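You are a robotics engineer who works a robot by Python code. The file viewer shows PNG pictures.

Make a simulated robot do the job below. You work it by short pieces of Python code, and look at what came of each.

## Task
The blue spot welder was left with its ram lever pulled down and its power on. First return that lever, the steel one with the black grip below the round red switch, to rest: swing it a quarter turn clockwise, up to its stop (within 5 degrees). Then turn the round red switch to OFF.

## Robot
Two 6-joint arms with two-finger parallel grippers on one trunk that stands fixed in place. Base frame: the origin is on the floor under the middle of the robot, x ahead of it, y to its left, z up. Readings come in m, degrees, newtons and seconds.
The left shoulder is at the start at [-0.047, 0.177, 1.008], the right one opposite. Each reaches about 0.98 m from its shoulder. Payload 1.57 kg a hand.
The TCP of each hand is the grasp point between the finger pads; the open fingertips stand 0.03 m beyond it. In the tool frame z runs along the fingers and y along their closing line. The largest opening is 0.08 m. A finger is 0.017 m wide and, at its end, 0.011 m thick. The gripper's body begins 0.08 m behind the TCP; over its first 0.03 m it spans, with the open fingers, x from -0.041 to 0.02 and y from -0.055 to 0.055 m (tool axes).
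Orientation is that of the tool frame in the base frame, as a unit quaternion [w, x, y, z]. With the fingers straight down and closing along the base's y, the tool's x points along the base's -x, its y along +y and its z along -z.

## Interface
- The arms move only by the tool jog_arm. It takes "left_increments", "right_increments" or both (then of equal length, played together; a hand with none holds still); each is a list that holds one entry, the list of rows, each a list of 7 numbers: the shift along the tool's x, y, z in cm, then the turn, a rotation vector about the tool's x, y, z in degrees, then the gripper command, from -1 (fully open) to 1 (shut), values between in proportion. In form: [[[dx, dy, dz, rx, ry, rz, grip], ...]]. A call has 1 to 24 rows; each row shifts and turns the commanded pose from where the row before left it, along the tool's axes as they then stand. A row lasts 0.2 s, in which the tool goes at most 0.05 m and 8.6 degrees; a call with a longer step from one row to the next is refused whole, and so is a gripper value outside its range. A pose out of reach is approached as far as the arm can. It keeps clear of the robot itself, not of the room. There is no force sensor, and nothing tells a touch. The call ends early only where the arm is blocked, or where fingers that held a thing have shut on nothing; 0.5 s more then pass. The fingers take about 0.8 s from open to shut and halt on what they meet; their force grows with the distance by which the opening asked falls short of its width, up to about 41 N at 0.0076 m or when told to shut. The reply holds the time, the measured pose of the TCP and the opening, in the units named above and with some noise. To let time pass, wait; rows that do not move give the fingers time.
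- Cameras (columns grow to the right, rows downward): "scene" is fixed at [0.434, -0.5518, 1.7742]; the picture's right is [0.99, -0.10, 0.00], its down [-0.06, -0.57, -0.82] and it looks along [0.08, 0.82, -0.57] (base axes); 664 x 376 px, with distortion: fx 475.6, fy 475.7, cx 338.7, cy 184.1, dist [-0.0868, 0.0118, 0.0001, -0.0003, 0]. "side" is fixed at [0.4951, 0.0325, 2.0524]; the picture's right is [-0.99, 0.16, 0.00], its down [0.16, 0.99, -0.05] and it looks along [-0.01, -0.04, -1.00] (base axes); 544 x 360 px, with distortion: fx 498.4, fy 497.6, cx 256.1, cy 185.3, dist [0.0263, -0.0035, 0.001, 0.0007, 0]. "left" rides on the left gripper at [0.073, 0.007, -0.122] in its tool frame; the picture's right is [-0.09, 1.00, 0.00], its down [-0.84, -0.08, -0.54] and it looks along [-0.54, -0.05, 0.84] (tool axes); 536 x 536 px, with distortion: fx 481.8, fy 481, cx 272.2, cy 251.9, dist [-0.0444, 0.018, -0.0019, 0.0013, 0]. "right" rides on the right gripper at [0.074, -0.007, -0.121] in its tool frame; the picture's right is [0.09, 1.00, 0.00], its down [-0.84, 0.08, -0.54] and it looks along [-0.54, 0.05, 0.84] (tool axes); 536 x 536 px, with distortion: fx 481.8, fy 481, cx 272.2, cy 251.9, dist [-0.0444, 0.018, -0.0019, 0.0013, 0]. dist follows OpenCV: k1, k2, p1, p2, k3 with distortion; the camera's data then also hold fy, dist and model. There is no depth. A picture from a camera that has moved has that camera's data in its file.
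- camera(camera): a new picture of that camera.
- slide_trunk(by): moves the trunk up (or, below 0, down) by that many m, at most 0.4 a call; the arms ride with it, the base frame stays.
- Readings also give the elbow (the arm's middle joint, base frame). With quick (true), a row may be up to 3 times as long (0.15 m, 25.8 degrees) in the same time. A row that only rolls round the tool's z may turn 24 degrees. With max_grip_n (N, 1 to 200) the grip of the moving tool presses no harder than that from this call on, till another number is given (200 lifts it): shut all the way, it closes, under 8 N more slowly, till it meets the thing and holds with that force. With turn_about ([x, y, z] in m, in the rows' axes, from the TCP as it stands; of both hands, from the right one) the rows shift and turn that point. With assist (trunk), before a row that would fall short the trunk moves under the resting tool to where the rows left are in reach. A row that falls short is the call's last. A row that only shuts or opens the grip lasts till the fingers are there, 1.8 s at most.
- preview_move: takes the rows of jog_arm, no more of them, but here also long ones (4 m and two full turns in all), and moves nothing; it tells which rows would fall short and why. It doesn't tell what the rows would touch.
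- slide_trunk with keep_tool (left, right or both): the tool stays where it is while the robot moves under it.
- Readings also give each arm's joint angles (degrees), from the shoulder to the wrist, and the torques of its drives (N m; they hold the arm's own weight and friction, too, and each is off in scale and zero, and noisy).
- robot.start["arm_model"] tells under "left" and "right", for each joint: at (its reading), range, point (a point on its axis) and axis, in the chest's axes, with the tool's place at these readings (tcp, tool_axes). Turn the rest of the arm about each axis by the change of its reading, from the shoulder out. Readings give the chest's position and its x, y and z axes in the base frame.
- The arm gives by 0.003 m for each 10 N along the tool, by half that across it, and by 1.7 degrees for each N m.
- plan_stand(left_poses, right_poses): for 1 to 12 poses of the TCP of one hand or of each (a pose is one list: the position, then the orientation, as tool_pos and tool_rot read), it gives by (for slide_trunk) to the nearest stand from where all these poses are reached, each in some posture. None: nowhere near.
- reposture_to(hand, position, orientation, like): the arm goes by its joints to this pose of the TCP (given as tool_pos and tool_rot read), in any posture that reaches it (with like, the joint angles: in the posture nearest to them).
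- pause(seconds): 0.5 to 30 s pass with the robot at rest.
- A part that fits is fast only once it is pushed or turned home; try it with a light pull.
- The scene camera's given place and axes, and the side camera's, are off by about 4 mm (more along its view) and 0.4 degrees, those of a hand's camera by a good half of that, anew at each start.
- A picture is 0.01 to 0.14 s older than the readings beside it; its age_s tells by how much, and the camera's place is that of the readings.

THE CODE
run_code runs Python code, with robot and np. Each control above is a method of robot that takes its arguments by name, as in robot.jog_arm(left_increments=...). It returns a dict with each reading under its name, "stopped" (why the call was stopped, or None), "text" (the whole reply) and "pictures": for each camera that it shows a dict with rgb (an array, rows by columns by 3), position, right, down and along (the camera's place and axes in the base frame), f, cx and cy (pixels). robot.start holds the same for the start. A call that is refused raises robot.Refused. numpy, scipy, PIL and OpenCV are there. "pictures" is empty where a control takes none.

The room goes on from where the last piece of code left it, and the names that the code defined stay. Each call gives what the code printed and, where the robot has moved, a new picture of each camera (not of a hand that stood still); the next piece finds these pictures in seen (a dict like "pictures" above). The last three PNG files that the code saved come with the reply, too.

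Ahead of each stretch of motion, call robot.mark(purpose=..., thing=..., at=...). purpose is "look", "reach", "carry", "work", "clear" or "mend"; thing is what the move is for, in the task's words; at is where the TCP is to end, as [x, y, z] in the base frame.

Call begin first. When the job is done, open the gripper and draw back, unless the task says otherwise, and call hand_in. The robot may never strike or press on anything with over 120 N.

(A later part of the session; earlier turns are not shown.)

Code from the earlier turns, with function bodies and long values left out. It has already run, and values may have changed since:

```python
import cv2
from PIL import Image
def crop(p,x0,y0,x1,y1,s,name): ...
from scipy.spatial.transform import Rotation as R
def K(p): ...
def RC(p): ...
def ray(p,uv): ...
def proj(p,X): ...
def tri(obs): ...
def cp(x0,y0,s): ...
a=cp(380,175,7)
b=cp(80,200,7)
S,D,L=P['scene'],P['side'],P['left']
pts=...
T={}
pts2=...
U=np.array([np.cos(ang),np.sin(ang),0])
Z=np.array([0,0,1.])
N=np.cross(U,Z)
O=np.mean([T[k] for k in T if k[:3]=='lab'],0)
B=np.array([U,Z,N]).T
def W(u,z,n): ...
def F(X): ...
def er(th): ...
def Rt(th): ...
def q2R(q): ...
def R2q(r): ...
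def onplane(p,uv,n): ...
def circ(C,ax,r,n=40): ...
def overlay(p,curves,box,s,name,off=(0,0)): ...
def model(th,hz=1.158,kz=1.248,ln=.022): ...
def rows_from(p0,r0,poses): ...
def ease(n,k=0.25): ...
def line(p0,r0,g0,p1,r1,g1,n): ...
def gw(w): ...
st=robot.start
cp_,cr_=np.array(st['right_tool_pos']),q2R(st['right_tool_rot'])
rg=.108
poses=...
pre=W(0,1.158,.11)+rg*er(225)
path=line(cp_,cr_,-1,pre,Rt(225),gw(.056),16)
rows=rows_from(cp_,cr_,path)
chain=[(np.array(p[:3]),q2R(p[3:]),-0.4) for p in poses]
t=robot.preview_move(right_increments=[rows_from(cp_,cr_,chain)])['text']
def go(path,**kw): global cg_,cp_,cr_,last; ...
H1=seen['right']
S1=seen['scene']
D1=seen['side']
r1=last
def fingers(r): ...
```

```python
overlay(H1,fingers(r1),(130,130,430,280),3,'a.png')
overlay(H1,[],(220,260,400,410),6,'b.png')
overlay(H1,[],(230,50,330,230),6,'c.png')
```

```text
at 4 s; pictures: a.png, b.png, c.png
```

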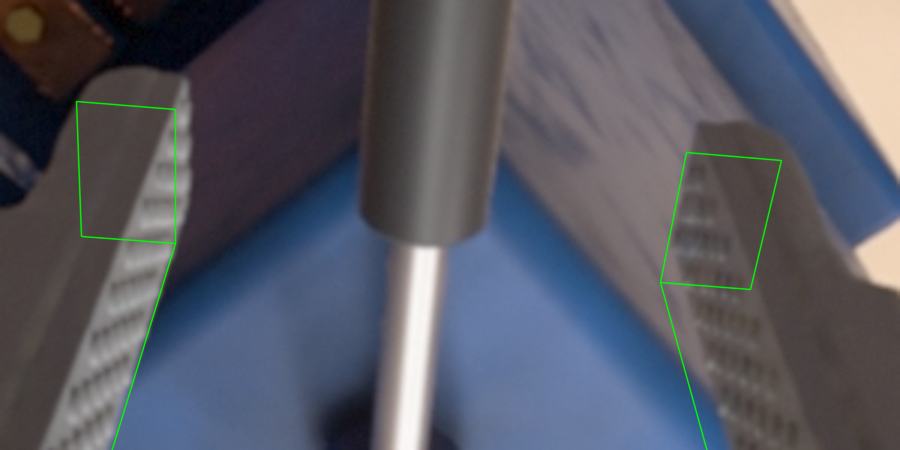

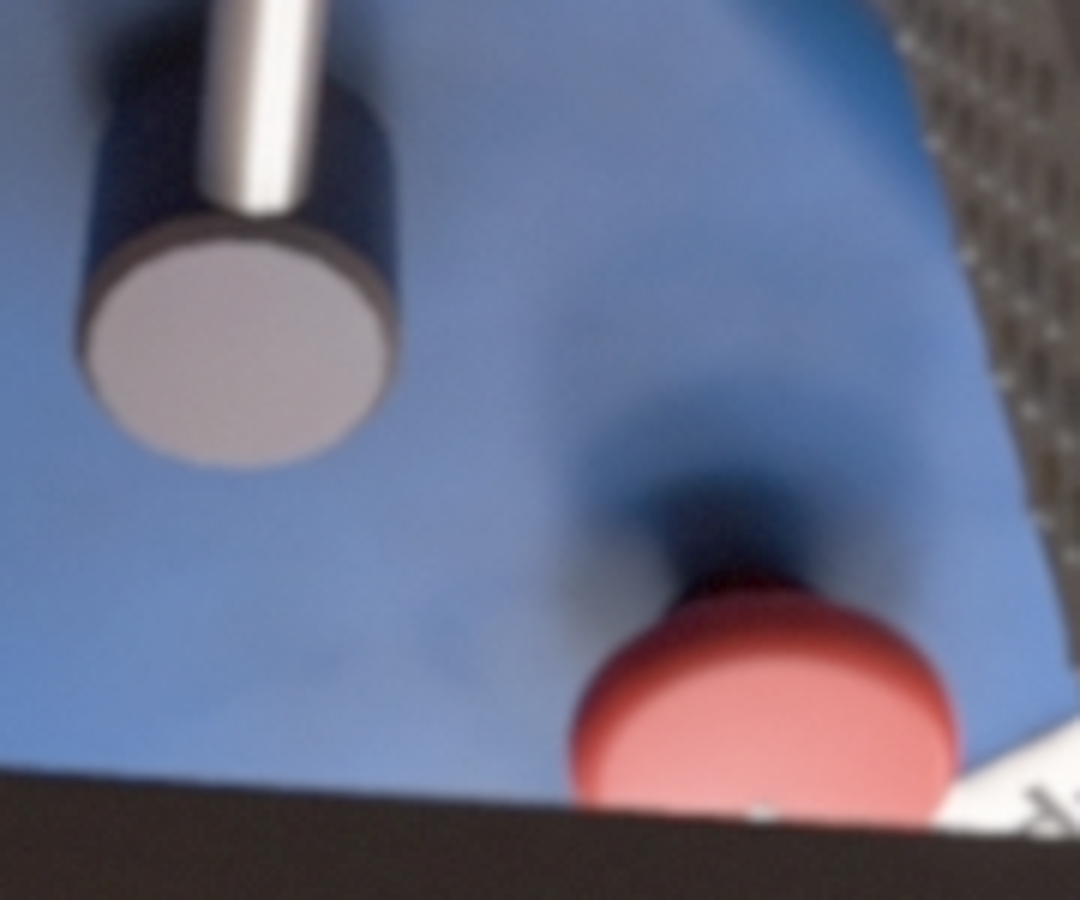

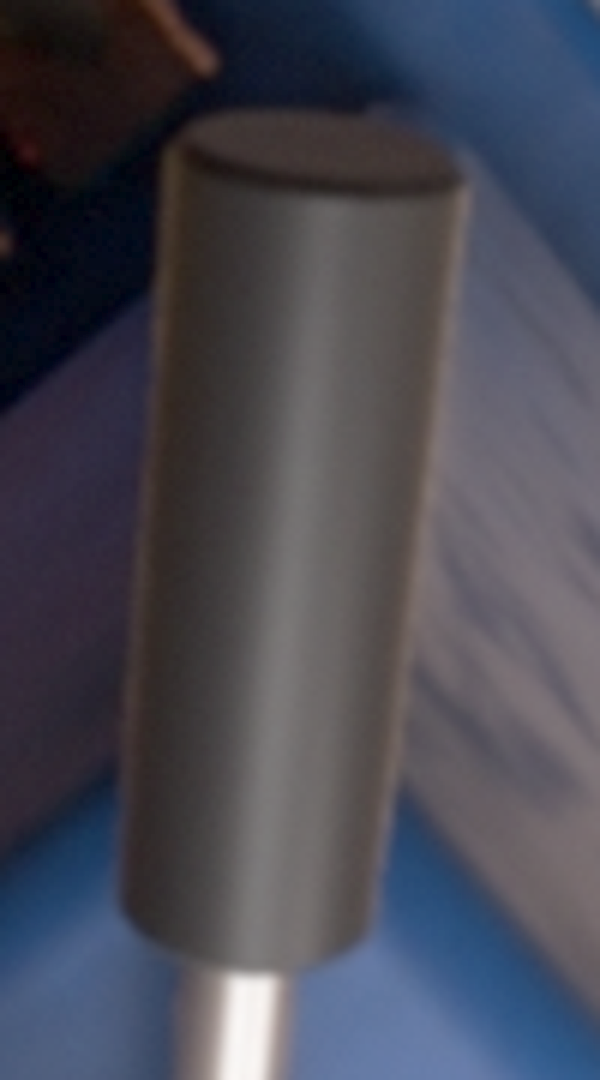

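```python
from scipy.optimize import least_squares
ha=cp(130,130,3);hb=cp(220,260,6);hc=cp(230,50,6);sf=cp(330,260,9);df=cp(170,160,9)
def toolpt(r,s,x,y,z):
    return np.array(r['right_tool_pos'])+q2R(r['right_tool_rot']).apply([x,s*(r['right_grip_width']/2+y),z])
names=['scene','side','right','left']
def corr(p,c):
    q=dict(p);Rc=RC(p)
    q['position']=np.array(p['position'])+Rc.T@c[:3]
    M=R.from_rotvec(c[3:]).as_matrix()@Rc
    q['right'],q['down'],q['along']=M;return q
par0=dict(du=0,dn=0,yaw=0,hz=1.158,kz=1.248,lz=1.2955,hn=.03,kn=.024,ln=.022,th=225,r0=.073,r1=.134,m0=.002,m1=.018,tip=.03)
sig0=dict(tip=.001,yaw=1,th=2)
free={k:F(T[k])[:2] for k in pts2}
def geom(g):
    an=np.radians(-45+g['yaw']);U_=np.array([np.cos(an),np.sin(an),0]);N_=np.cross(U_,Z)
    O_=O0+g['du']*U0+g['dn']*N0
    return O_,U_,N_
O0,U0,N0=O.copy(),U.copy(),N.copy()
def pt(name,g):
    O_,U_,N_=geom(g);w=lambda u,z,n:O_+u*U_+z*Z+n*N_
    if callable(name): return name(g,w)
    c_,s_=np.cos(np.radians(g['th'])),np.sin(np.radians(g['th']))
    if name[:3]=='lab': return w(.045*(1 if name[5]=='r' else -1),g['lz']+.0125*(1 if name[4]=='t' else -1),0)
    if name=='mark_in': return w(g['m0']*.707,g['kz']+g['m0']*.707,g['kn'])
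    if name=='mark_out': return w(g['m1']*.707,g['kz']+g['m1']*.707,g['kn'])
    if name=='hubface': return w(0,g['hz'],g['hn'])
    if name=='gripend': return w(g['r1']*c_,g['hz']+g['r1']*s_,g['ln'])
    if name=='gripstart': return w(g['r0']*c_,g['hz']+g['r0']*s_,g['ln'])
    return w(g[name+'u'],g[name+'z'],0)
for k,v in free.items(): par0[k+'u'],par0[k+'z']=v
OBS=[]
for k,o in {**pts,**pts2}.items():
    for p,uv in o:
        cam='scene' if p is S else 'side' if p is D else 'left'
        if k=='gripend' and cam=='scene': uv=a(133,741)
        if k=='gripend' and cam=='side': uv=b(815,417)
        OBS.append((cam,p,k,uv,.7 if k[:4]=='grip' else .35))
OBS+=[('right',H1,'hubface',hb(238,353),.6),('right',H1,'mark_in',hb(762,810),1.),('right',H1,'gripend',hc(322,152),.8),('right',H1,'gripstart',hc(247,912),1.2)]
fp=lambda r,s,x,y:(lambda g,w:toolpt(r,s,x,y,g['tip']))
OBS+=[('right',H1,fp(r1,-1,.0085,0),ha(188,74),1.5),('right',H1,fp(r1,1,.0085,0),ha(699,120),1.5),
('right',H1,fp(r1,-1,-.0085,0),ha(189,208),2),('right',H1,fp(r1,1,-.0085,0),ha(673,250),2)]
for s in(-1,1): print(s,(proj(S1,toolpt(r1,s,0,.0055,.03))-[330,260])*9,(proj(D1,toolpt(r1,s,0,.0055,.03))-[170,160])*9)
OBS+=[('scene',S1,fp(r1,1,0,.0055),sf(454,197),.7),('scene',S1,fp(r1,-1,0,.0055),sf(628,465),.7),
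('side',D1,fp(r1,-1,0,.0055),df(248,559),.7),('side',D1,fp(r1,1,0,.0055),df(408,701),.7)]
def solve():
    global G,CC
    ks=list(par0)
    def un(x): return dict(zip(ks,x[:len(ks)])),dict(zip(names,x[len(ks):].reshape(4,6)))
    def res(x):
        g,C=un(x);r=[]
        for cam,p,k,uv,sg in OBS: r+=list((proj(corr(p,C[cam]),pt(k,g))[0]-uv)/sg)
        for cam in names:
            f=1 if cam in('scene','side') else .6
            r+=list(C[cam]/(f*np.array([.003,.003,.005,*[np.radians(.3)]*3])))
        for k,s in sig0.items(): r.append((g[k]-par0[k])/s)
        return np.array(r)
    so=least_squares(res,np.r_[[par0[k] for k in ks],np.zeros(24)],x_scale='jac')
    G,CC=un(so.x);sd=np.sqrt(np.diag(np.linalg.inv(so.jac.T@so.jac)))
    print('cost',so.cost,len(so.fun)-len(so.x))
    for i,k in enumerate(ks):
        if k[:3] not in('hob','dan','cau'):print(k,round(G[k],4),'+-',round(sd[i],4))
    for k in CC: print(k,CC[k][:3]*1000,np.degrees(CC[k][3:]))
    print(np.round(so.fun,1))
solve()
```

```text
-1 [[657.1113 450.227 ]] [[230.055  563.2746]]
1 [[483.5765 186.2015]] [[389.114  706.1355]]
cost 16.785377211832177 64
du 0.0017 +- 0.0006
dn -0.0037 +- 0.0011
yaw 0.1522 +- 0.2925
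hz 1.1583 +- 0.0007
kz 1.2473 +- 0.001
lz 1.2969 +- 0.0011
hn 0.0283 +- 0.0006
kn 0.0223 +- 0.0005
ln 0.0221 +- 0.0009
th 224.9904 +- 0.2377
r0 0.0713 +- 0.0007
r1 0.1327 +- 0.0008
m0 0.0028 +- 0.0006
m1 0.0196 +- 0.0006
tip 0.03 +- 0.0009
scene [ 1.7296 -0.3452  0.4079] [-0.0937 -0.2507  0.1594]
side [-1.2652  1.3209  4.3763] [0.0598 0.1589 0.2069]
right [-1.2811  3.5334 -1.58  ] [ 0.1745  0.0943 -0.0148]
left [ 0.3111  2.0994 -0.416 ] [ 0.2135 -0.0398 -0.0188]
[-0.3  0.  -0.8 -1.1 -0.8  0.8 -0.2 -1.3  0.2 -0.8  0.8  0.4 -0.1 -0.4
  0.1  0.9  0.5  0.2 -0.1  1.1 -0.2 -0.1  0.3 -0.9 -0.2 -0.4  0.3  0.8
  0.3  0.2  0.1 -0.4  0.5  1.4 -0.4  0.1 -0.7 -0.7 -0.4 -0.8  0.2 -0.2
  0.3 -0.2 -0.3  0.1 -0.2 -0.   0.4  0.3 -0.2  1.   0.7 -0.1  0.6  0.1
 -0.3  0.  -0.2 -0.1 -0.3  0.1 -0.5  0.3 -0.4  0.5  0.1  0.1  0.2 -0.4
 -0.3  0.2  0.6  0.4 -0.3 -0.3  0.2  0.4 -0.4 -0.2  0.7  0.5  0.5 -0.
  0.1 -0.5  0.  -0.2  0.6 -0.1  0.1 -0.3 -0.8  0.5 -0.4  0.4  0.9  0.2
  0.5  0.7 -0.7  2.  -0.5  1.   0.5 -0.1  0.2  1.2 -0.1  1.2 -0.2 -0.1
 -0.   0.2 -0. ]
at 4 s; pictures: none, as the robot has not moved
```

```python
O,U,N=geom(G);B=np.array([U,Z,N]).T
cp_=np.array(last['right_tool_pos'])
rg=.106;hz=G['hz'];nL=.036
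def lev(th,n=nL): return W(0,hz,n)+rg*er(th)
robot.mark(purpose='reach',thing='ram lever',at=[float(x) for x in lev(225)])
path=line(cp_,cr_,cg_,lev(225),Rt(225),cg_,6)+[(lev(225),Rt(225),1)]
go(path,max_grip_n=35)
```

```text
time: 6.9
left_tool_pos: [0.3102, 0.1626, 1.361]
left_tool_rot: [0.0, 0.0, 1.0, 0.0]
left_grip_width: 0.0797
left_joint angles: [-2.6, 2.4, 0.0, 31.8, -0.3, 82.7, 2.7]
left_joint torques: [-0.45, -10.31, 0.27, -6.51, -0.07, 0.14, -0.12]
left_elbow: [0.0088, 0.1759, 1.3482]
right_tool_pos: [0.6329, 0.0897, 1.0851]
right_tool_rot: [0.499, -0.001, 0.708, 0.5]
right_grip_width: 0.0212
right_joint angles: [-12.2, 26.3, 0.0, 121.4, 99.2, 33.5, -57.9]
right_joint torques: [-0.2, -18.72, 0.3, -8.2, -0.07, 0.01, 0.13]
right_elbow: [0.1413, -0.1443, 1.2921]
right joints allow a turn about the tool's z of: [230.0, -110.0]
trunk travel left (down, up): [-0.289, 0.039]
chest position: [-0.0774, 0.0006, 1.0123]
chest axes: [[0.9919, 0.0, -0.1273], [0.0, 1.0, 0.0001], [0.1273, -0.0001, 0.9919]]
stopped None
face coords [-0.0754  1.0851  0.0384] err mm [-0.4828  1.7799  2.3603] rot err [ 0.1015  0.0819 -0.0236]
at 7 s; pictures: scene, right, side
```

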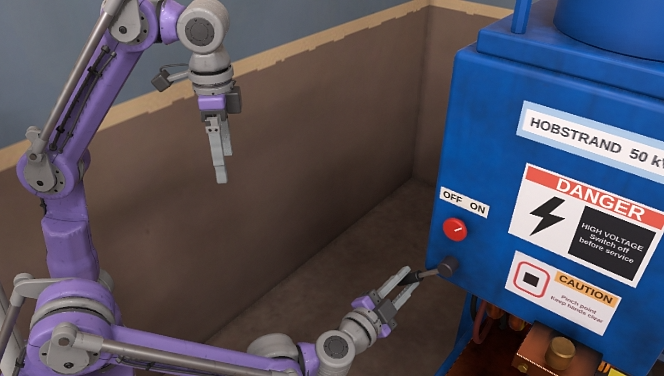

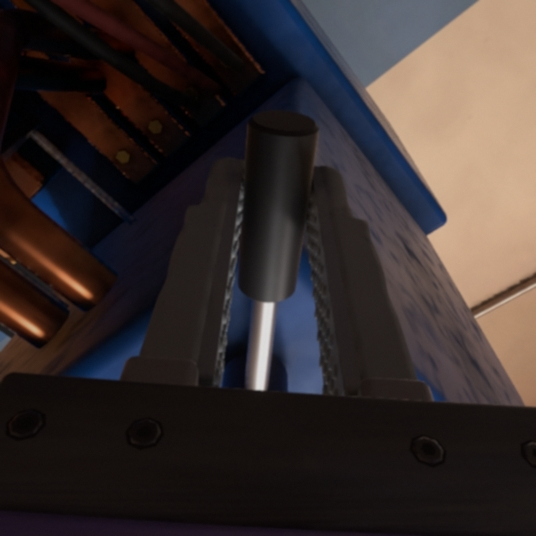

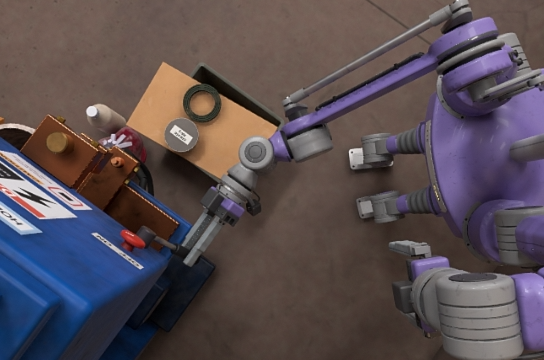

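```python
H2=seen['right'];r2=last
cp_=cp_+B@np.array([-.0010,.0014,.0020])
f0=F(cp_);th0=np.degrees(np.arctan2(f0[1]-hz,f0[0]))%360;rg=np.hypot(f0[1]-hz,f0[0]);nL=f0[2];print(th0,rg,nL)
thE=134.0
path=[(lev(th0+s*(thE-th0),nL),Rt(225+s*(thE+.5-225)),1) for s in ease(18)]
robot.mark(purpose='work',thing='ram lever',at=[float(x) for x in path[-1][0]])
go(path)
f=F(last['right_tool_pos']);print('angle',np.degrees(np.arctan2(f[1]-hz,f[0])),np.hypot(f[1]-hz,f[0]))
```

```text
224.08032136160332 0.10573077766173564 0.03800000000000001
time: 10.8
left_tool_pos: [0.3094, 0.1648, 1.36]
left_tool_rot: [0.0, 0.0, 1.0, 0.0]
left_grip_width: 0.0797
left_joint angles: [-2.6, 2.5, 0.0, 31.7, -0.3, 82.7, 2.7]
left_joint torques: [-0.41, -10.16, 0.29, -6.13, -0.06, 0.13, -0.14]
left_elbow: [0.0088, 0.1759, 1.3482]
right_tool_pos: [0.6332, 0.0896, 1.2348]
right_tool_rot: [-0.004, 0.499, 0.501, 0.707]
right_grip_width: 0.0212
right_joint angles: [-12.5, 15.3, 0.0, 97.2, 99.4, 33.4, 32.2]
right_joint torques: [1.97, -15.89, 0.41, -9.53, 0.36, -0.9, 0.28]
right_elbow: [0.0858, -0.1565, 1.3226]
right joints allow a turn about the tool's z of: [140.0, -200.0]
trunk travel left (down, up): [-0.289, 0.039]
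chest position: [-0.0779, 0.0015, 1.0121]
chest axes: [[0.9919, 0.0, -0.1268], [0.0, 1.0, -0.0002], [0.1268, 0.0002, 0.9919]]
stopped None
face coords [-0.0752  1.2348  0.0382] err mm [-1.7061  0.4703  0.2196] rot err [ 0.2094  0.1958 -0.2905]
angle 134.48109276581982 0.10725798510222159
at 11 s; pictures: scene, right, side
```

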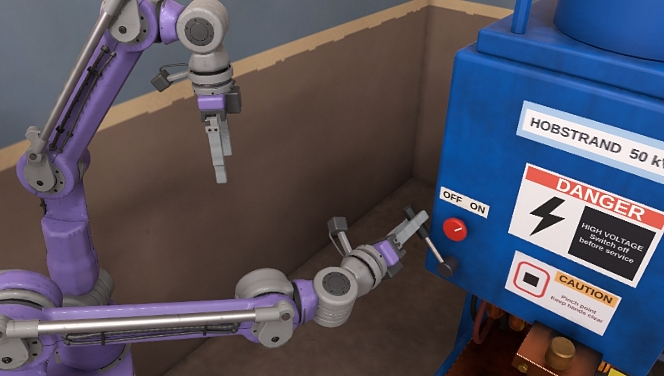

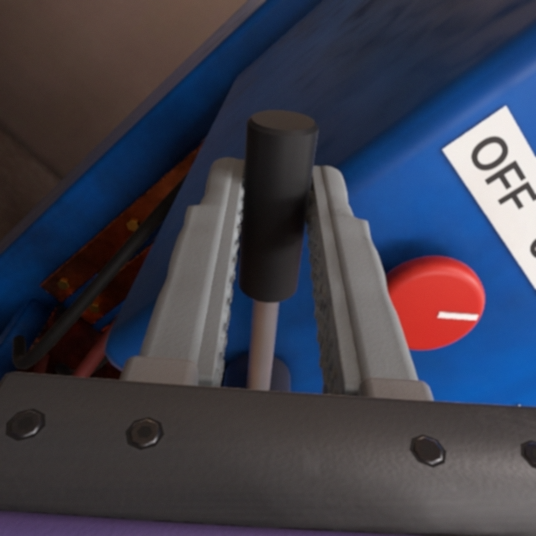

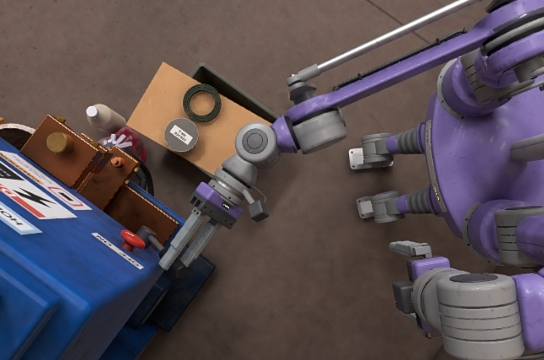

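```python
H3=seen['right'];S3=seen['scene'];D3=seen['side'];r3=last
def model2(th,kth=45):
    g=G;H=W(0,g['hz'],g['ln']);lz=g['lz'];Kc=W(0,g['kz'],g['kn'])
    return [circ(W(0,g['hz'],g['hn']),N,.015),circ(W(0,g['kz'],.017),N,.0225),circ(H+g['r0']*er(th),er(th),.0108),circ(H+g['r1']*er(th),er(th),.0108),np.array([H,H+g['r1']*er(th)]),
     np.array([Kc+g['m0']*er(kth),Kc+g['m1']*er(kth)]),
     np.array([W(-.045,lz+.0125,0),W(.045,lz+.0125,0),W(.045,lz-.0125,0),W(-.045,lz-.0125,0),W(-.045,lz+.0125,0)])]
overlay(corr(S3,CC['scene']),model2(135),(380,175,520,305),7,'a.png')
overlay(corr(D3,CC['side']),model2(135),(80,200,220,300),7,'b.png')
overlay(corr(H3,CC['right']),model2(135),(220,90,536,400),3,'c.png')
```

```text
at 11 s; pictures: a.png, b.png, c.png
```

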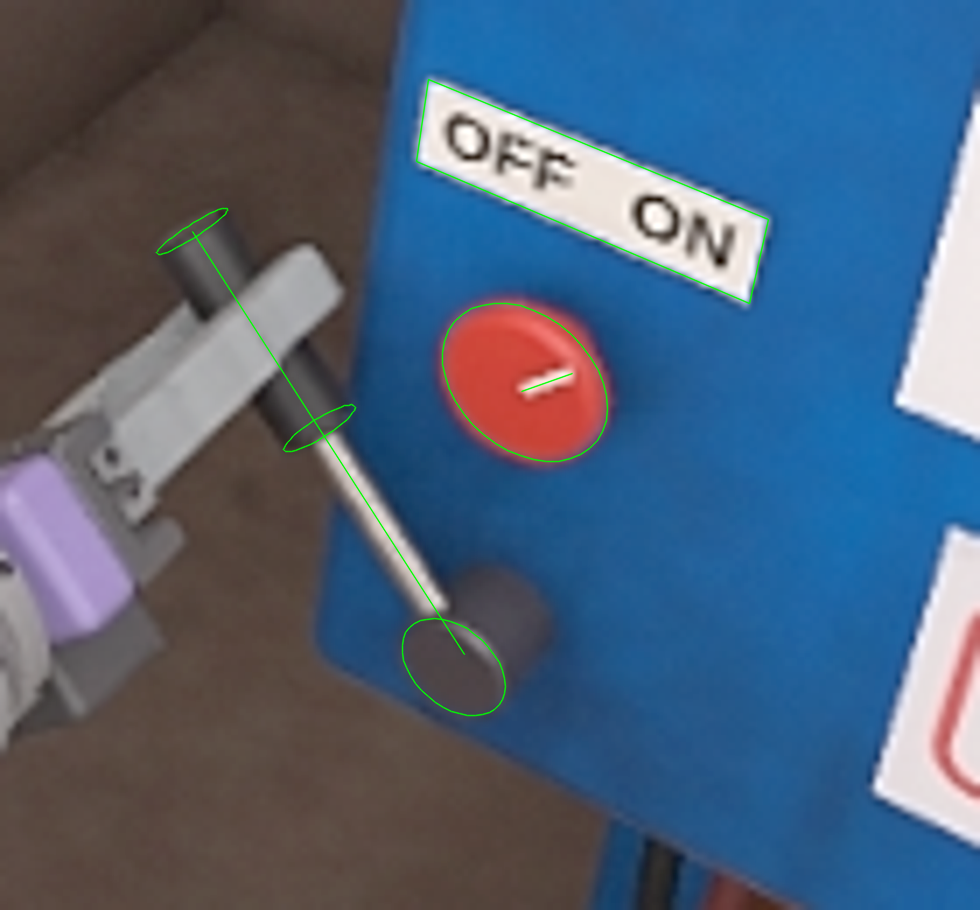

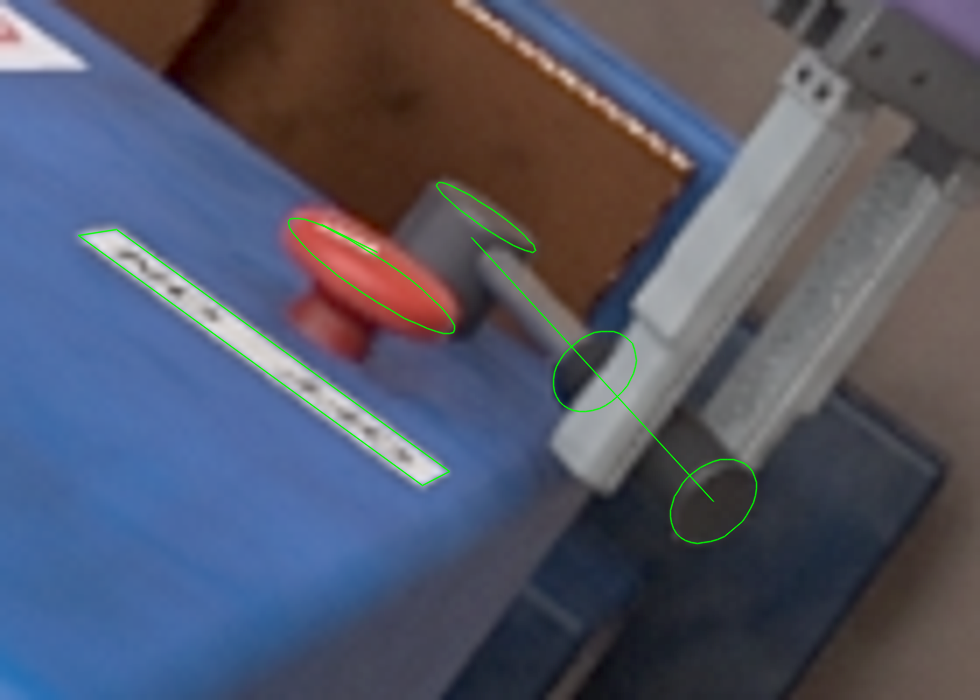

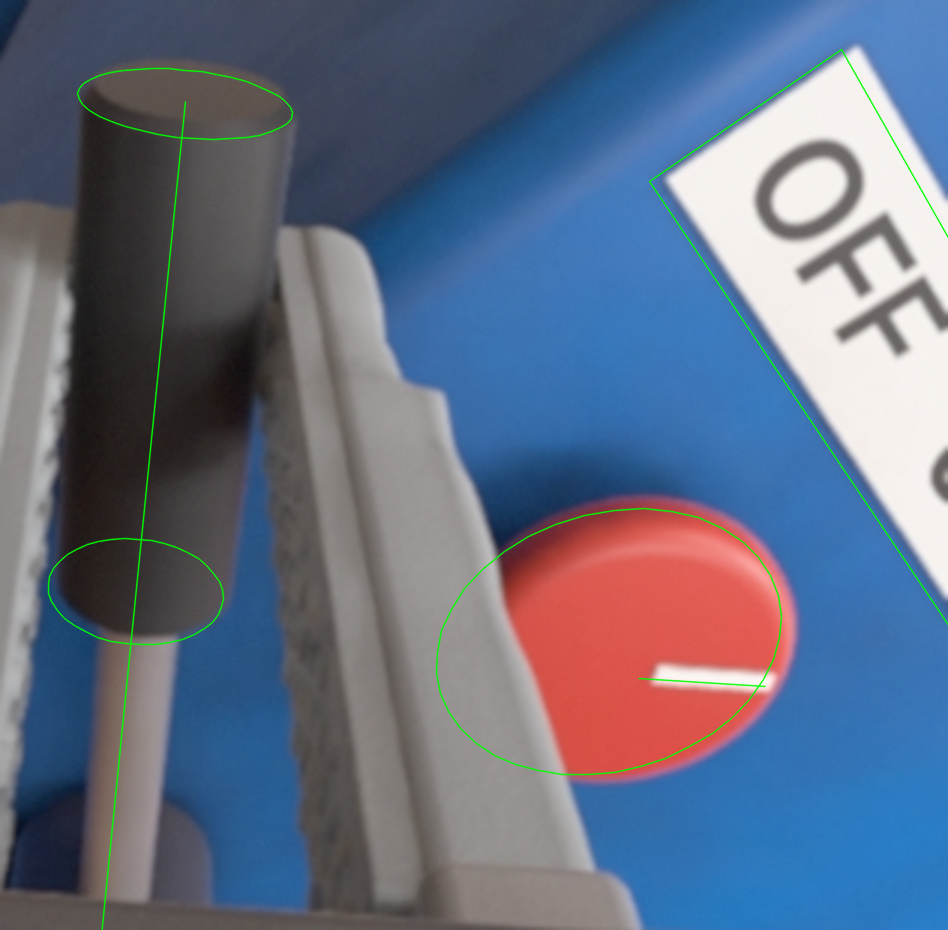

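```python
h3=cp(220,90,3)
OBS+=[('right',H3,'lab_bl',h3(664,177),2),('right',H3,'lab_tl',h3(858,43),2),('right',H3,'mark_in',h3(654,675),2),('right',H3,'mark_out',h3(774,683),2)]
solve()
O,U,N=geom(G);B=np.array([U,Z,N]).T
kz=G['kz'];go_=gw(.061)
robot.mark(purpose='clear',thing='ram lever',at=[float(x) for x in cp_])
go([(cp_,cr_,go_)])
f0=F(cp_)
ctrl=np.array([f0,[f0[0],f0[1],.10],[0,kz,.10],[0,kz,.066]])
def bez(c,t): t=np.asarray(t)[:,None];return (1-t)**3*c[0]+3*t*(1-t)**2*c[1]+3*t*t*(1-t)*c[2]+t**3*c[3]
tt=np.linspace(0,1,200);cu=bez(ctrl,tt);al=np.r_[0,np.cumsum(np.linalg.norm(np.diff(cu,axis=0),axis=1))]
fs=bez(ctrl,np.interp(ease(8),al/al[-1],tt));print(fs)
rv=(cr_.inv()*Rt(135)).as_rotvec()
path=[(W(*f),cr_*R.from_rotvec(s*rv),go_) for f,s in zip(fs,ease(8))]
if last['right_grip_width']>.055:
    robot.mark(purpose='reach',thing='round red switch',at=[float(x) for x in path[-1][0]])
    go(path)
```

```text
cost 18.534790107761705 72
du 0.0022 +- 0.0004
dn -0.0036 +- 0.0011
yaw 0.1609 +- 0.2831
hz 1.1587 +- 0.0005
kz 1.2483 +- 0.0006
lz 1.2983 +- 0.0006
hn 0.0279 +- 0.0006
kn 0.0222 +- 0.0004
ln 0.0218 +- 0.0009
th 224.9977 +- 0.2336
r0 0.0715 +- 0.0007
r1 0.133 +- 0.0007
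m0 0.0029 +- 0.0005
m1 0.0196 +- 0.0005
tip 0.03 +- 0.0009
scene [ 1.8186 -1.3025 -1.7792] [-0.0806 -0.2444  0.1724]
side [-1.6283  0.8074  2.5367] [0.0731 0.1445 0.1761]
right [-1.4318  3.3195 -1.4833] [ 0.2866  0.0783 -0.0217]
left [ 0.3072  2.279  -0.5879] [ 0.2324 -0.039  -0.0176]
[-0.2 -0.1 -0.8 -1.2 -0.9  0.6 -0.1 -1.3  0.1 -1.1  0.8  0.4 -0.  -0.5
  0.1  0.7  0.7  0.2 -0.3  1.1 -0.2 -0.1  0.3 -0.8 -0.  -0.2  0.2  1.
  0.3  0.3  0.1 -0.3  0.6  1.4 -0.3  0.3 -0.6 -0.6 -0.5 -0.8  0.2 -0.1
  0.2 -0.1 -0.3  0.1 -0.2 -0.   0.4  0.3 -0.2  1.   0.6 -0.1  0.6  0.
 -0.4  0.  -0.3 -0.2 -0.4  0.1 -0.5  0.2 -0.4  0.6  0.4  0.6  0.3 -0.4
 -0.3  0.2  0.8  0.1 -0.1 -0.5  0.3  0.2 -0.2 -0.3  0.5  0.8  0.3  0.1
  0.4 -0.3  0.3 -0.1 -0.2 -0.1 -0.4  0.1 -0.8 -0.   0.1  0.   0.6 -0.4
 -0.4 -0.3 -0.8  0.6 -0.5  0.3  0.5  0.2  0.5  0.6 -0.8  1.8 -0.5  1.6
  0.4 -0.1  0.2  1.3 -0.2  1.3 -0.2 -0.1 -0.   0.2 -0. ]
time: 11.5
left_tool_pos: [0.3093, 0.1638, 1.3587]
left_tool_rot: [0.0, 0.0, 1.0, 0.0]
left_grip_width: 0.0797
left_joint angles: [-2.6, 2.5, 0.0, 31.7, -0.3, 82.7, 2.7]
left_joint torques: [-0.45, -10.25, 0.29, -6.28, -0.06, 0.12, -0.13]
left_elbow: [0.0102, 0.175, 1.3455]
right_tool_pos: [0.6338, 0.0898, 1.2341]
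right_tool_rot: [0.0, 0.502, 0.497, 0.708]
right_grip_width: 0.0606
right_joint angles: [-12.6, 15.3, 0.0, 97.4, 99.7, 32.9, 31.9]
right_joint torques: [-0.46, -17.99, 0.38, -10.48, 0.64, 0.15, 0.01]
right_elbow: [0.0858, -0.1565, 1.3226]
right joints allow a turn about the tool's z of: [140.0, -200.0]
trunk travel left (down, up): [-0.289, 0.039]
chest position: [-0.0774, 0.0014, 1.012]
chest axes: [[0.9919, 0.0, -0.1274], [0.0, 1.0, -0.0001], [0.1274, 0.0001, 0.9919]]
stopped None
face coords [-0.0754  1.2341  0.0375] err mm [-1.4217 -0.2297 -0.3455] rot err [-0.4031 -0.2165 -0.2137]
[[-0.0738  1.2344  0.0428]
 [-0.0711  1.2349  0.0573]
 [-0.0615  1.2367  0.0743]
 [-0.0457  1.2397  0.0854]
 [-0.0268  1.2432  0.0887]
 [-0.0086  1.2467  0.0828]
 [-0.0005  1.2482  0.0709]
 [ 0.      1.2483  0.066 ]]
time: 13.5
left_tool_pos: [0.3096, 0.1638, 1.3586]
left_tool_rot: [0.0, 0.0, 1.0, 0.0]
left_grip_width: 0.0797
left_joint angles: [-2.6, 2.5, 0.0, 31.7, -0.3, 82.7, 2.7]
left_joint torques: [-0.24, -9.83, 0.39, -6.4, -0.04, 0.16, -0.15]
left_elbow: [0.0102, 0.175, 1.3455]
right_tool_pos: [0.6676, 0.0164, 1.2472]
right_tool_rot: [-0.001, 0.502, 0.498, 0.707]
right_grip_width: 0.0606
right_joint angles: [-4.2, 18.5, 0.0, 93.1, 97.9, 41.2, 34.0]
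right_joint torques: [0.16, -18.43, 0.36, -10.92, 0.81, 0.11, -0.02]
right_elbow: [0.1036, -0.169, 1.3174]
right joints allow a turn about the tool's z of: [130.0, -200.0]
trunk travel left (down, up): [-0.289, 0.039]
chest position: [-0.0785, -0.0007, 1.0119]
chest axes: [[0.9918, 0.0, -0.1276], [0.0, 1.0, -0.0001], [0.1276, 0.0001, 0.9918]]
stopped None
face coords [0.0004 1.2472 0.0657] err mm [ 0.3512 -1.1124 -0.2554] rot err [-0.2127 -0.2243  0.3102]
at 13 s; pictures: scene, right, side
```

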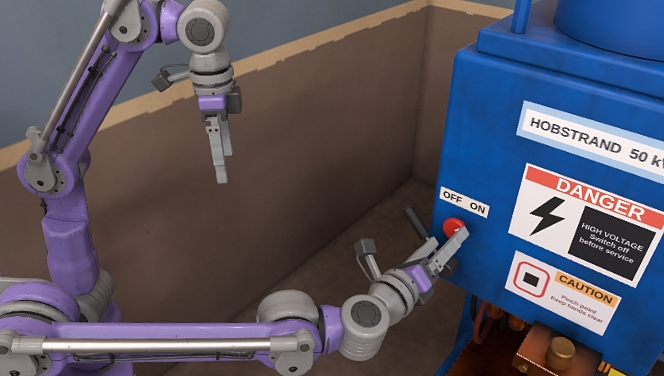

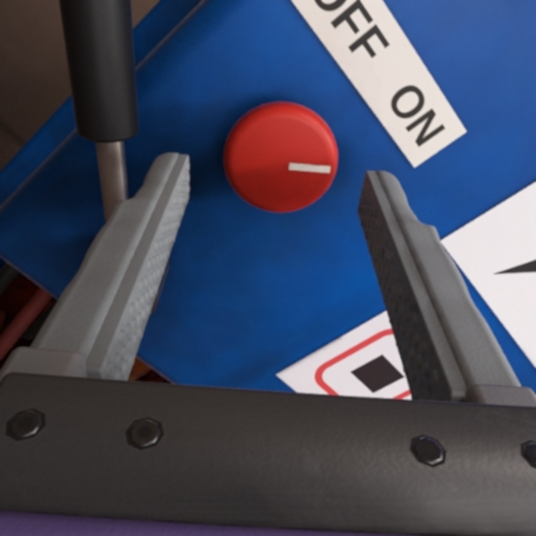

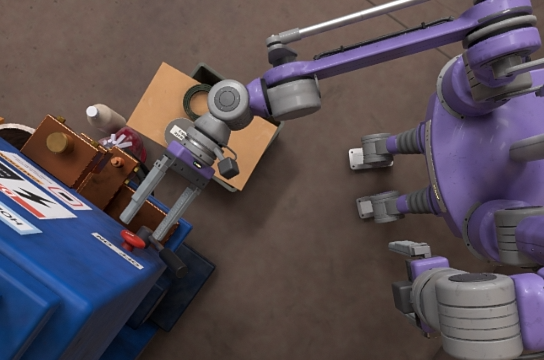

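```python
H4=seen['right'];S4=seen['scene'];D4=seen['side'];r4=last
overlay(corr(S4,CC['scene']),model2(135)+fingers(r4),(380,175,520,305),7,'a.png')
overlay(corr(D4,CC['side']),model2(135)+fingers(r4),(80,190,220,290),7,'b.png')
overlay(corr(H4,CC['right']),model2(135)+fingers(r4),(150,80,480,240),3,'c.png')
```

```text
at 13 s; pictures: a.png, b.png, c.png
```

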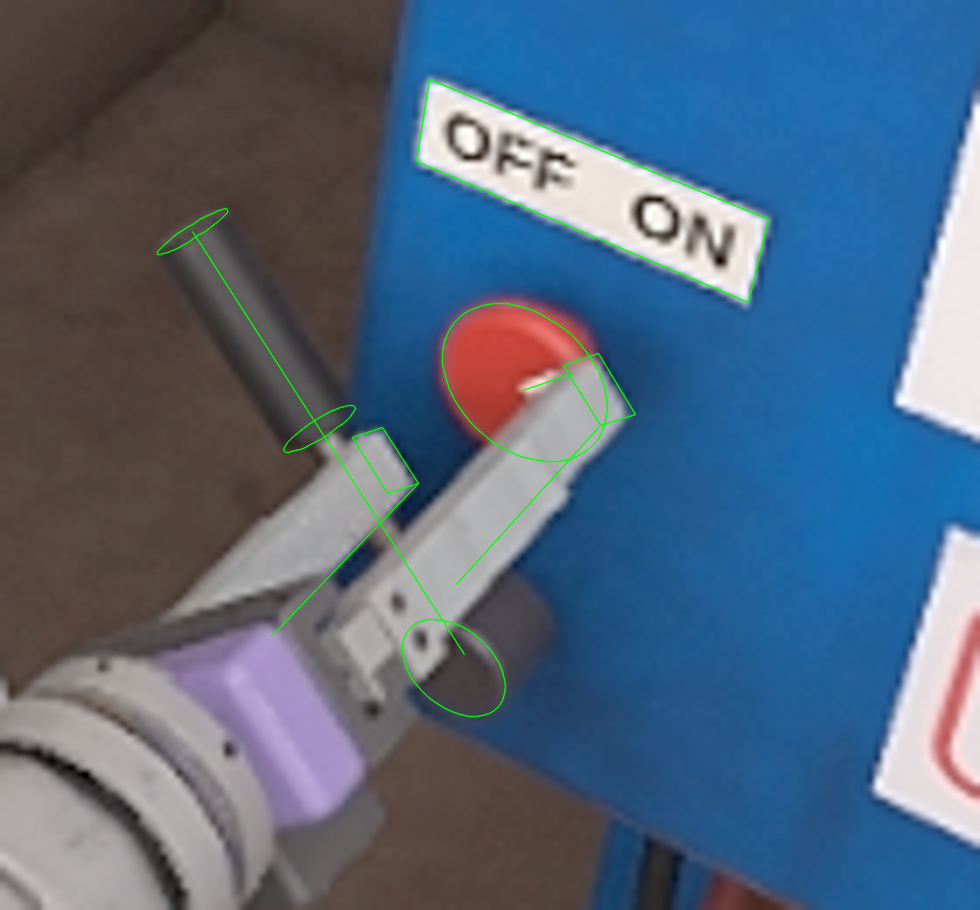

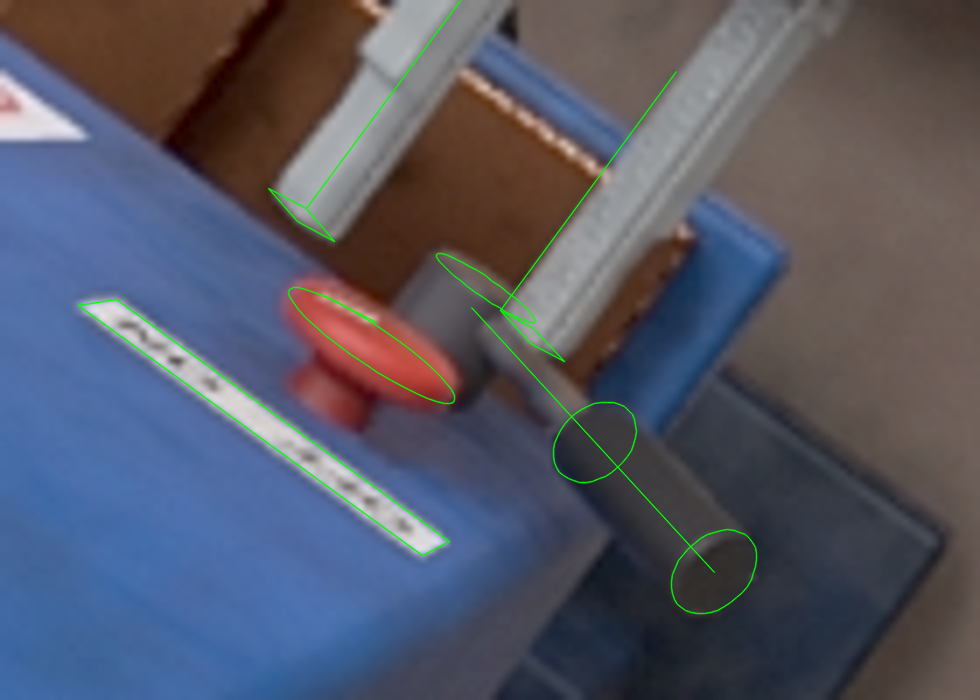

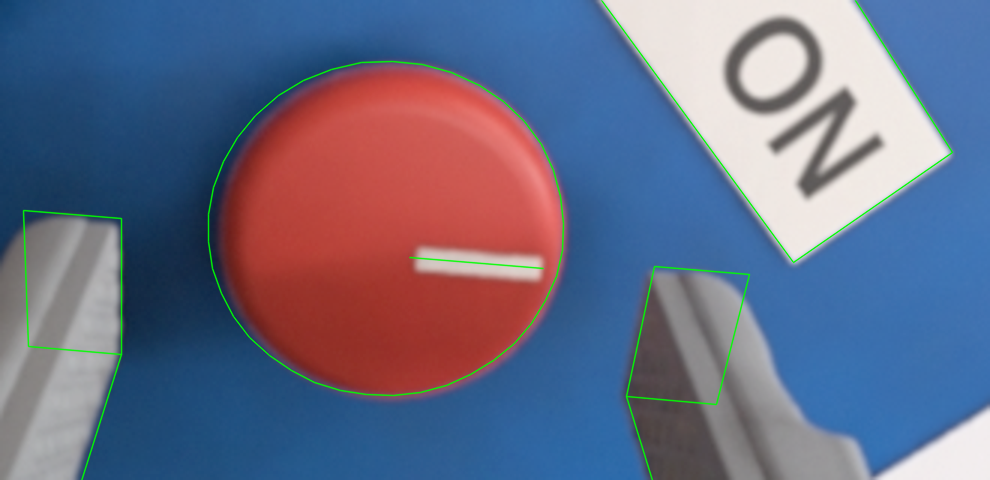

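```python
Kp=W(.0005,kz+.0012,.0355)
robot.mark(purpose='reach',thing='round red switch',at=[float(x) for x in Kp])
go(line(cp_,cr_,cg_,Kp,Rt(135),cg_,4)+[(Kp,Rt(135),1)],max_grip_n=30)
```

```text
time: 15.4
left_tool_pos: [0.3093, 0.1636, 1.3586]
left_tool_rot: [0.0, 0.0, 1.0, 0.0]
left_grip_width: 0.0797
left_joint angles: [-2.6, 2.4, 0.0, 31.8, -0.3, 82.7, 2.7]
left_joint torques: [-0.52, -10.21, 0.34, -6.46, -0.08, 0.11, -0.14]
left_elbow: [0.0095, 0.1753, 1.3457]
right_tool_pos: [0.6886, 0.0383, 1.2493]
right_tool_rot: [-0.001, 0.501, 0.5, 0.706]
right_grip_width: 0.0437
right_joint angles: [-6.2, 22.5, 0.0, 90.7, 98.1, 39.1, 33.6]
right_joint torques: [-0.15, -19.17, 0.32, -9.71, 0.16, 0.4, 0.02]
right_elbow: [0.1228, -0.1616, 1.3052]
right joints allow a turn about the tool's z of: [140.0, -200.0]
trunk travel left (down, up): [-0.289, 0.039]
chest position: [-0.0787, -0.0008, 1.0119]
chest axes: [[0.9919, 0.0, -0.1273], [0.0, 1.0, 0.0], [0.1273, 0.0, 0.9919]]
stopped None
face coords [-0.0002  1.2493  0.0354] err mm [-0.7    -0.2124 -0.0919] rot err [ 0.0068 -0.2008  0.1386]
at 15 s; pictures: scene, right, side
```

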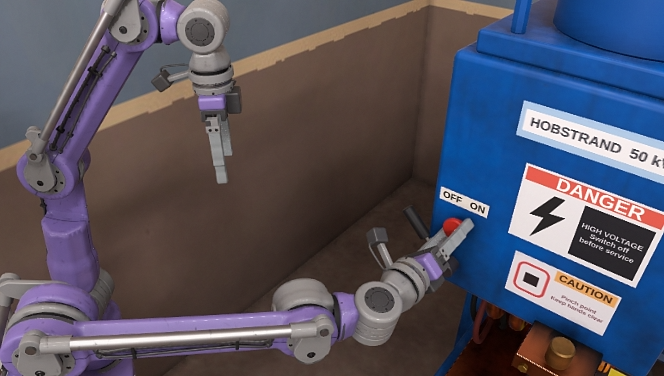

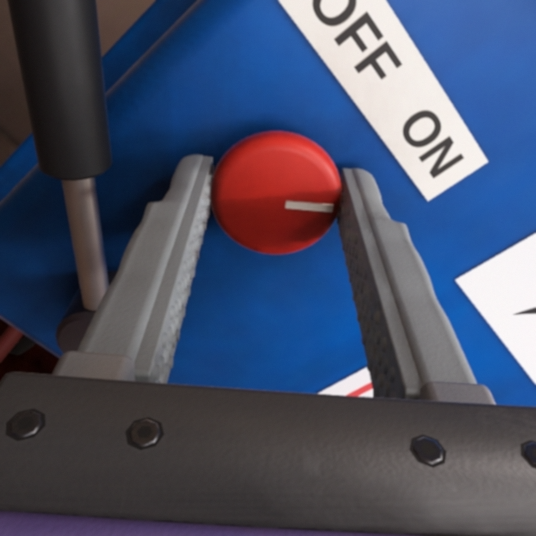

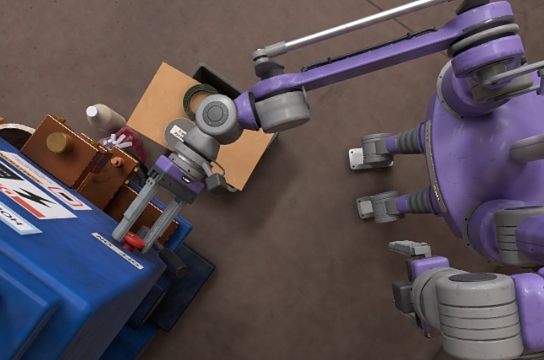

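```python
H5=seen['right']
robot.mark(purpose='work',thing='round red switch',at=[float(x) for x in Kp])
go([(Kp,Rt(135+91*s),1) for s in ease(12)])
```

```text
time: 18.2
left_tool_pos: [0.3089, 0.1636, 1.3588]
left_tool_rot: [0.0, 0.0, 1.0, 0.0]
left_grip_width: 0.0797
left_joint angles: [-2.6, 2.5, 0.0, 31.7, -0.3, 82.7, 2.7]
left_joint torques: [-0.46, -9.89, 0.24, -6.54, -0.09, 0.14, -0.13]
left_elbow: [0.0103, 0.1775, 1.3454]
right_tool_pos: [0.689, 0.0391, 1.2506]
right_tool_rot: [0.501, 0.001, 0.706, 0.501]
right_grip_width: 0.0437
right_joint angles: [-6.2, 22.6, 0.0, 90.6, 98.5, 39.4, -56.7]
right_joint torques: [0.87, -17.93, 0.32, -9.14, -0.59, -0.2, -0.58]
right_elbow: [0.1228, -0.1616, 1.3052]
right joints allow a turn about the tool's z of: [230.0, -110.0]
trunk travel left (down, up): [-0.289, 0.039]
chest position: [-0.079, -0.0009, 1.0118]
chest axes: [[0.9919, 0.0, -0.127], [0.0, 1.0, 0.0001], [0.127, -0.0001, 0.9919]]
stopped None
face coords [-0.0005  1.2506  0.0346] err mm [-0.9805  1.0876 -0.9412] rot err [ 0.0293 -0.3153  1.0807]
at 18 s; pictures: scene, right, side
```

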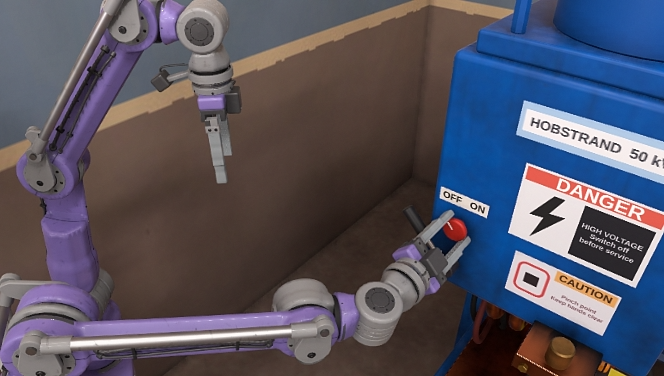

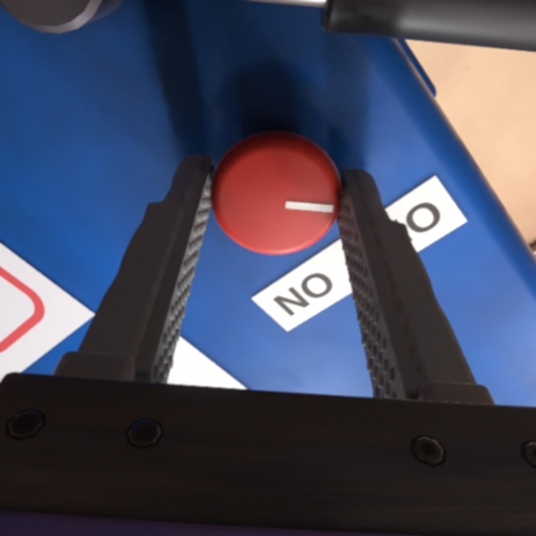

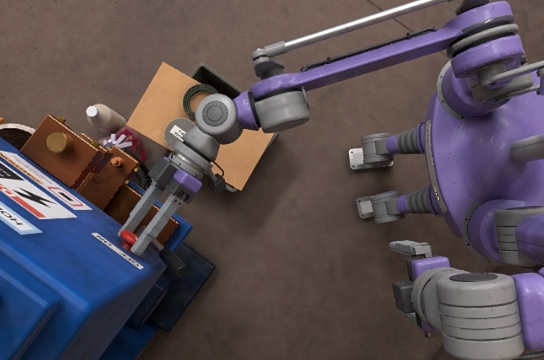

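```python
out=Kp+.12*N
robot.mark(purpose='clear',thing='round red switch',at=[float(x) for x in out])
go([(cp_,cr_,-1)]+line(cp_,cr_,-1,out,cr_,-1,6))
H6=robot.camera(camera='right')['pictures']['right'];S6=robot.camera(camera='scene')['pictures']['scene'];D6=robot.camera(camera='side')['pictures']['side']
overlay(corr(S6,CC['scene']),model2(135,135),(380,175,520,305),7,'a.png')
overlay(corr(D6,CC['side']),model2(135,135),(80,190,220,290),7,'b.png')
overlay(corr(H6,CC['right']),[model2(135,135)[i] for i in(1,5,6)],(150,0,480,240),3,'c.png')
```

```text
time: 20.4
left_tool_pos: [0.3096, 0.1638, 1.3586]
left_tool_rot: [0.0, 0.0, 1.0, 0.0]
left_grip_width: 0.0797
left_joint angles: [-2.6, 2.5, 0.0, 31.7, -0.3, 82.7, 2.7]
left_joint torques: [-0.89, -10.43, 0.28, -6.21, -0.15, 0.09, -0.09]
left_elbow: [0.0103, 0.1775, 1.3454]
right_tool_pos: [0.6065, -0.0473, 1.25]
right_tool_rot: [0.503, -0.005, 0.708, 0.495]
right_grip_width: 0.0793
right_joint angles: [3.2, 8.2, 0.0, 96.4, 96.6, 48.6, -55.5]
right_joint torques: [0.79, -15.72, 0.29, -10.52, 0.74, 0.26, 0.06]
right_elbow: [0.0436, -0.1806, 1.3403]
right joints allow a turn about the tool's z of: [220.0, -110.0]
trunk travel left (down, up): [-0.289, 0.039]
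chest position: [-0.0785, -0.0007, 1.0119]
chest axes: [[0.9918, 0.0, -0.1275], [0.0, 1.0, -0.0001], [0.1275, 0.0001, 0.9918]]
stopped None
face coords [0.0019 1.25   0.154 ] err mm [ 1.4419  0.4876 -1.5036] rot err [ 0.2847 -0.0158  0.1365]
at 20 s; pictures: scene, right, side, a.png, b.png, c.png
```

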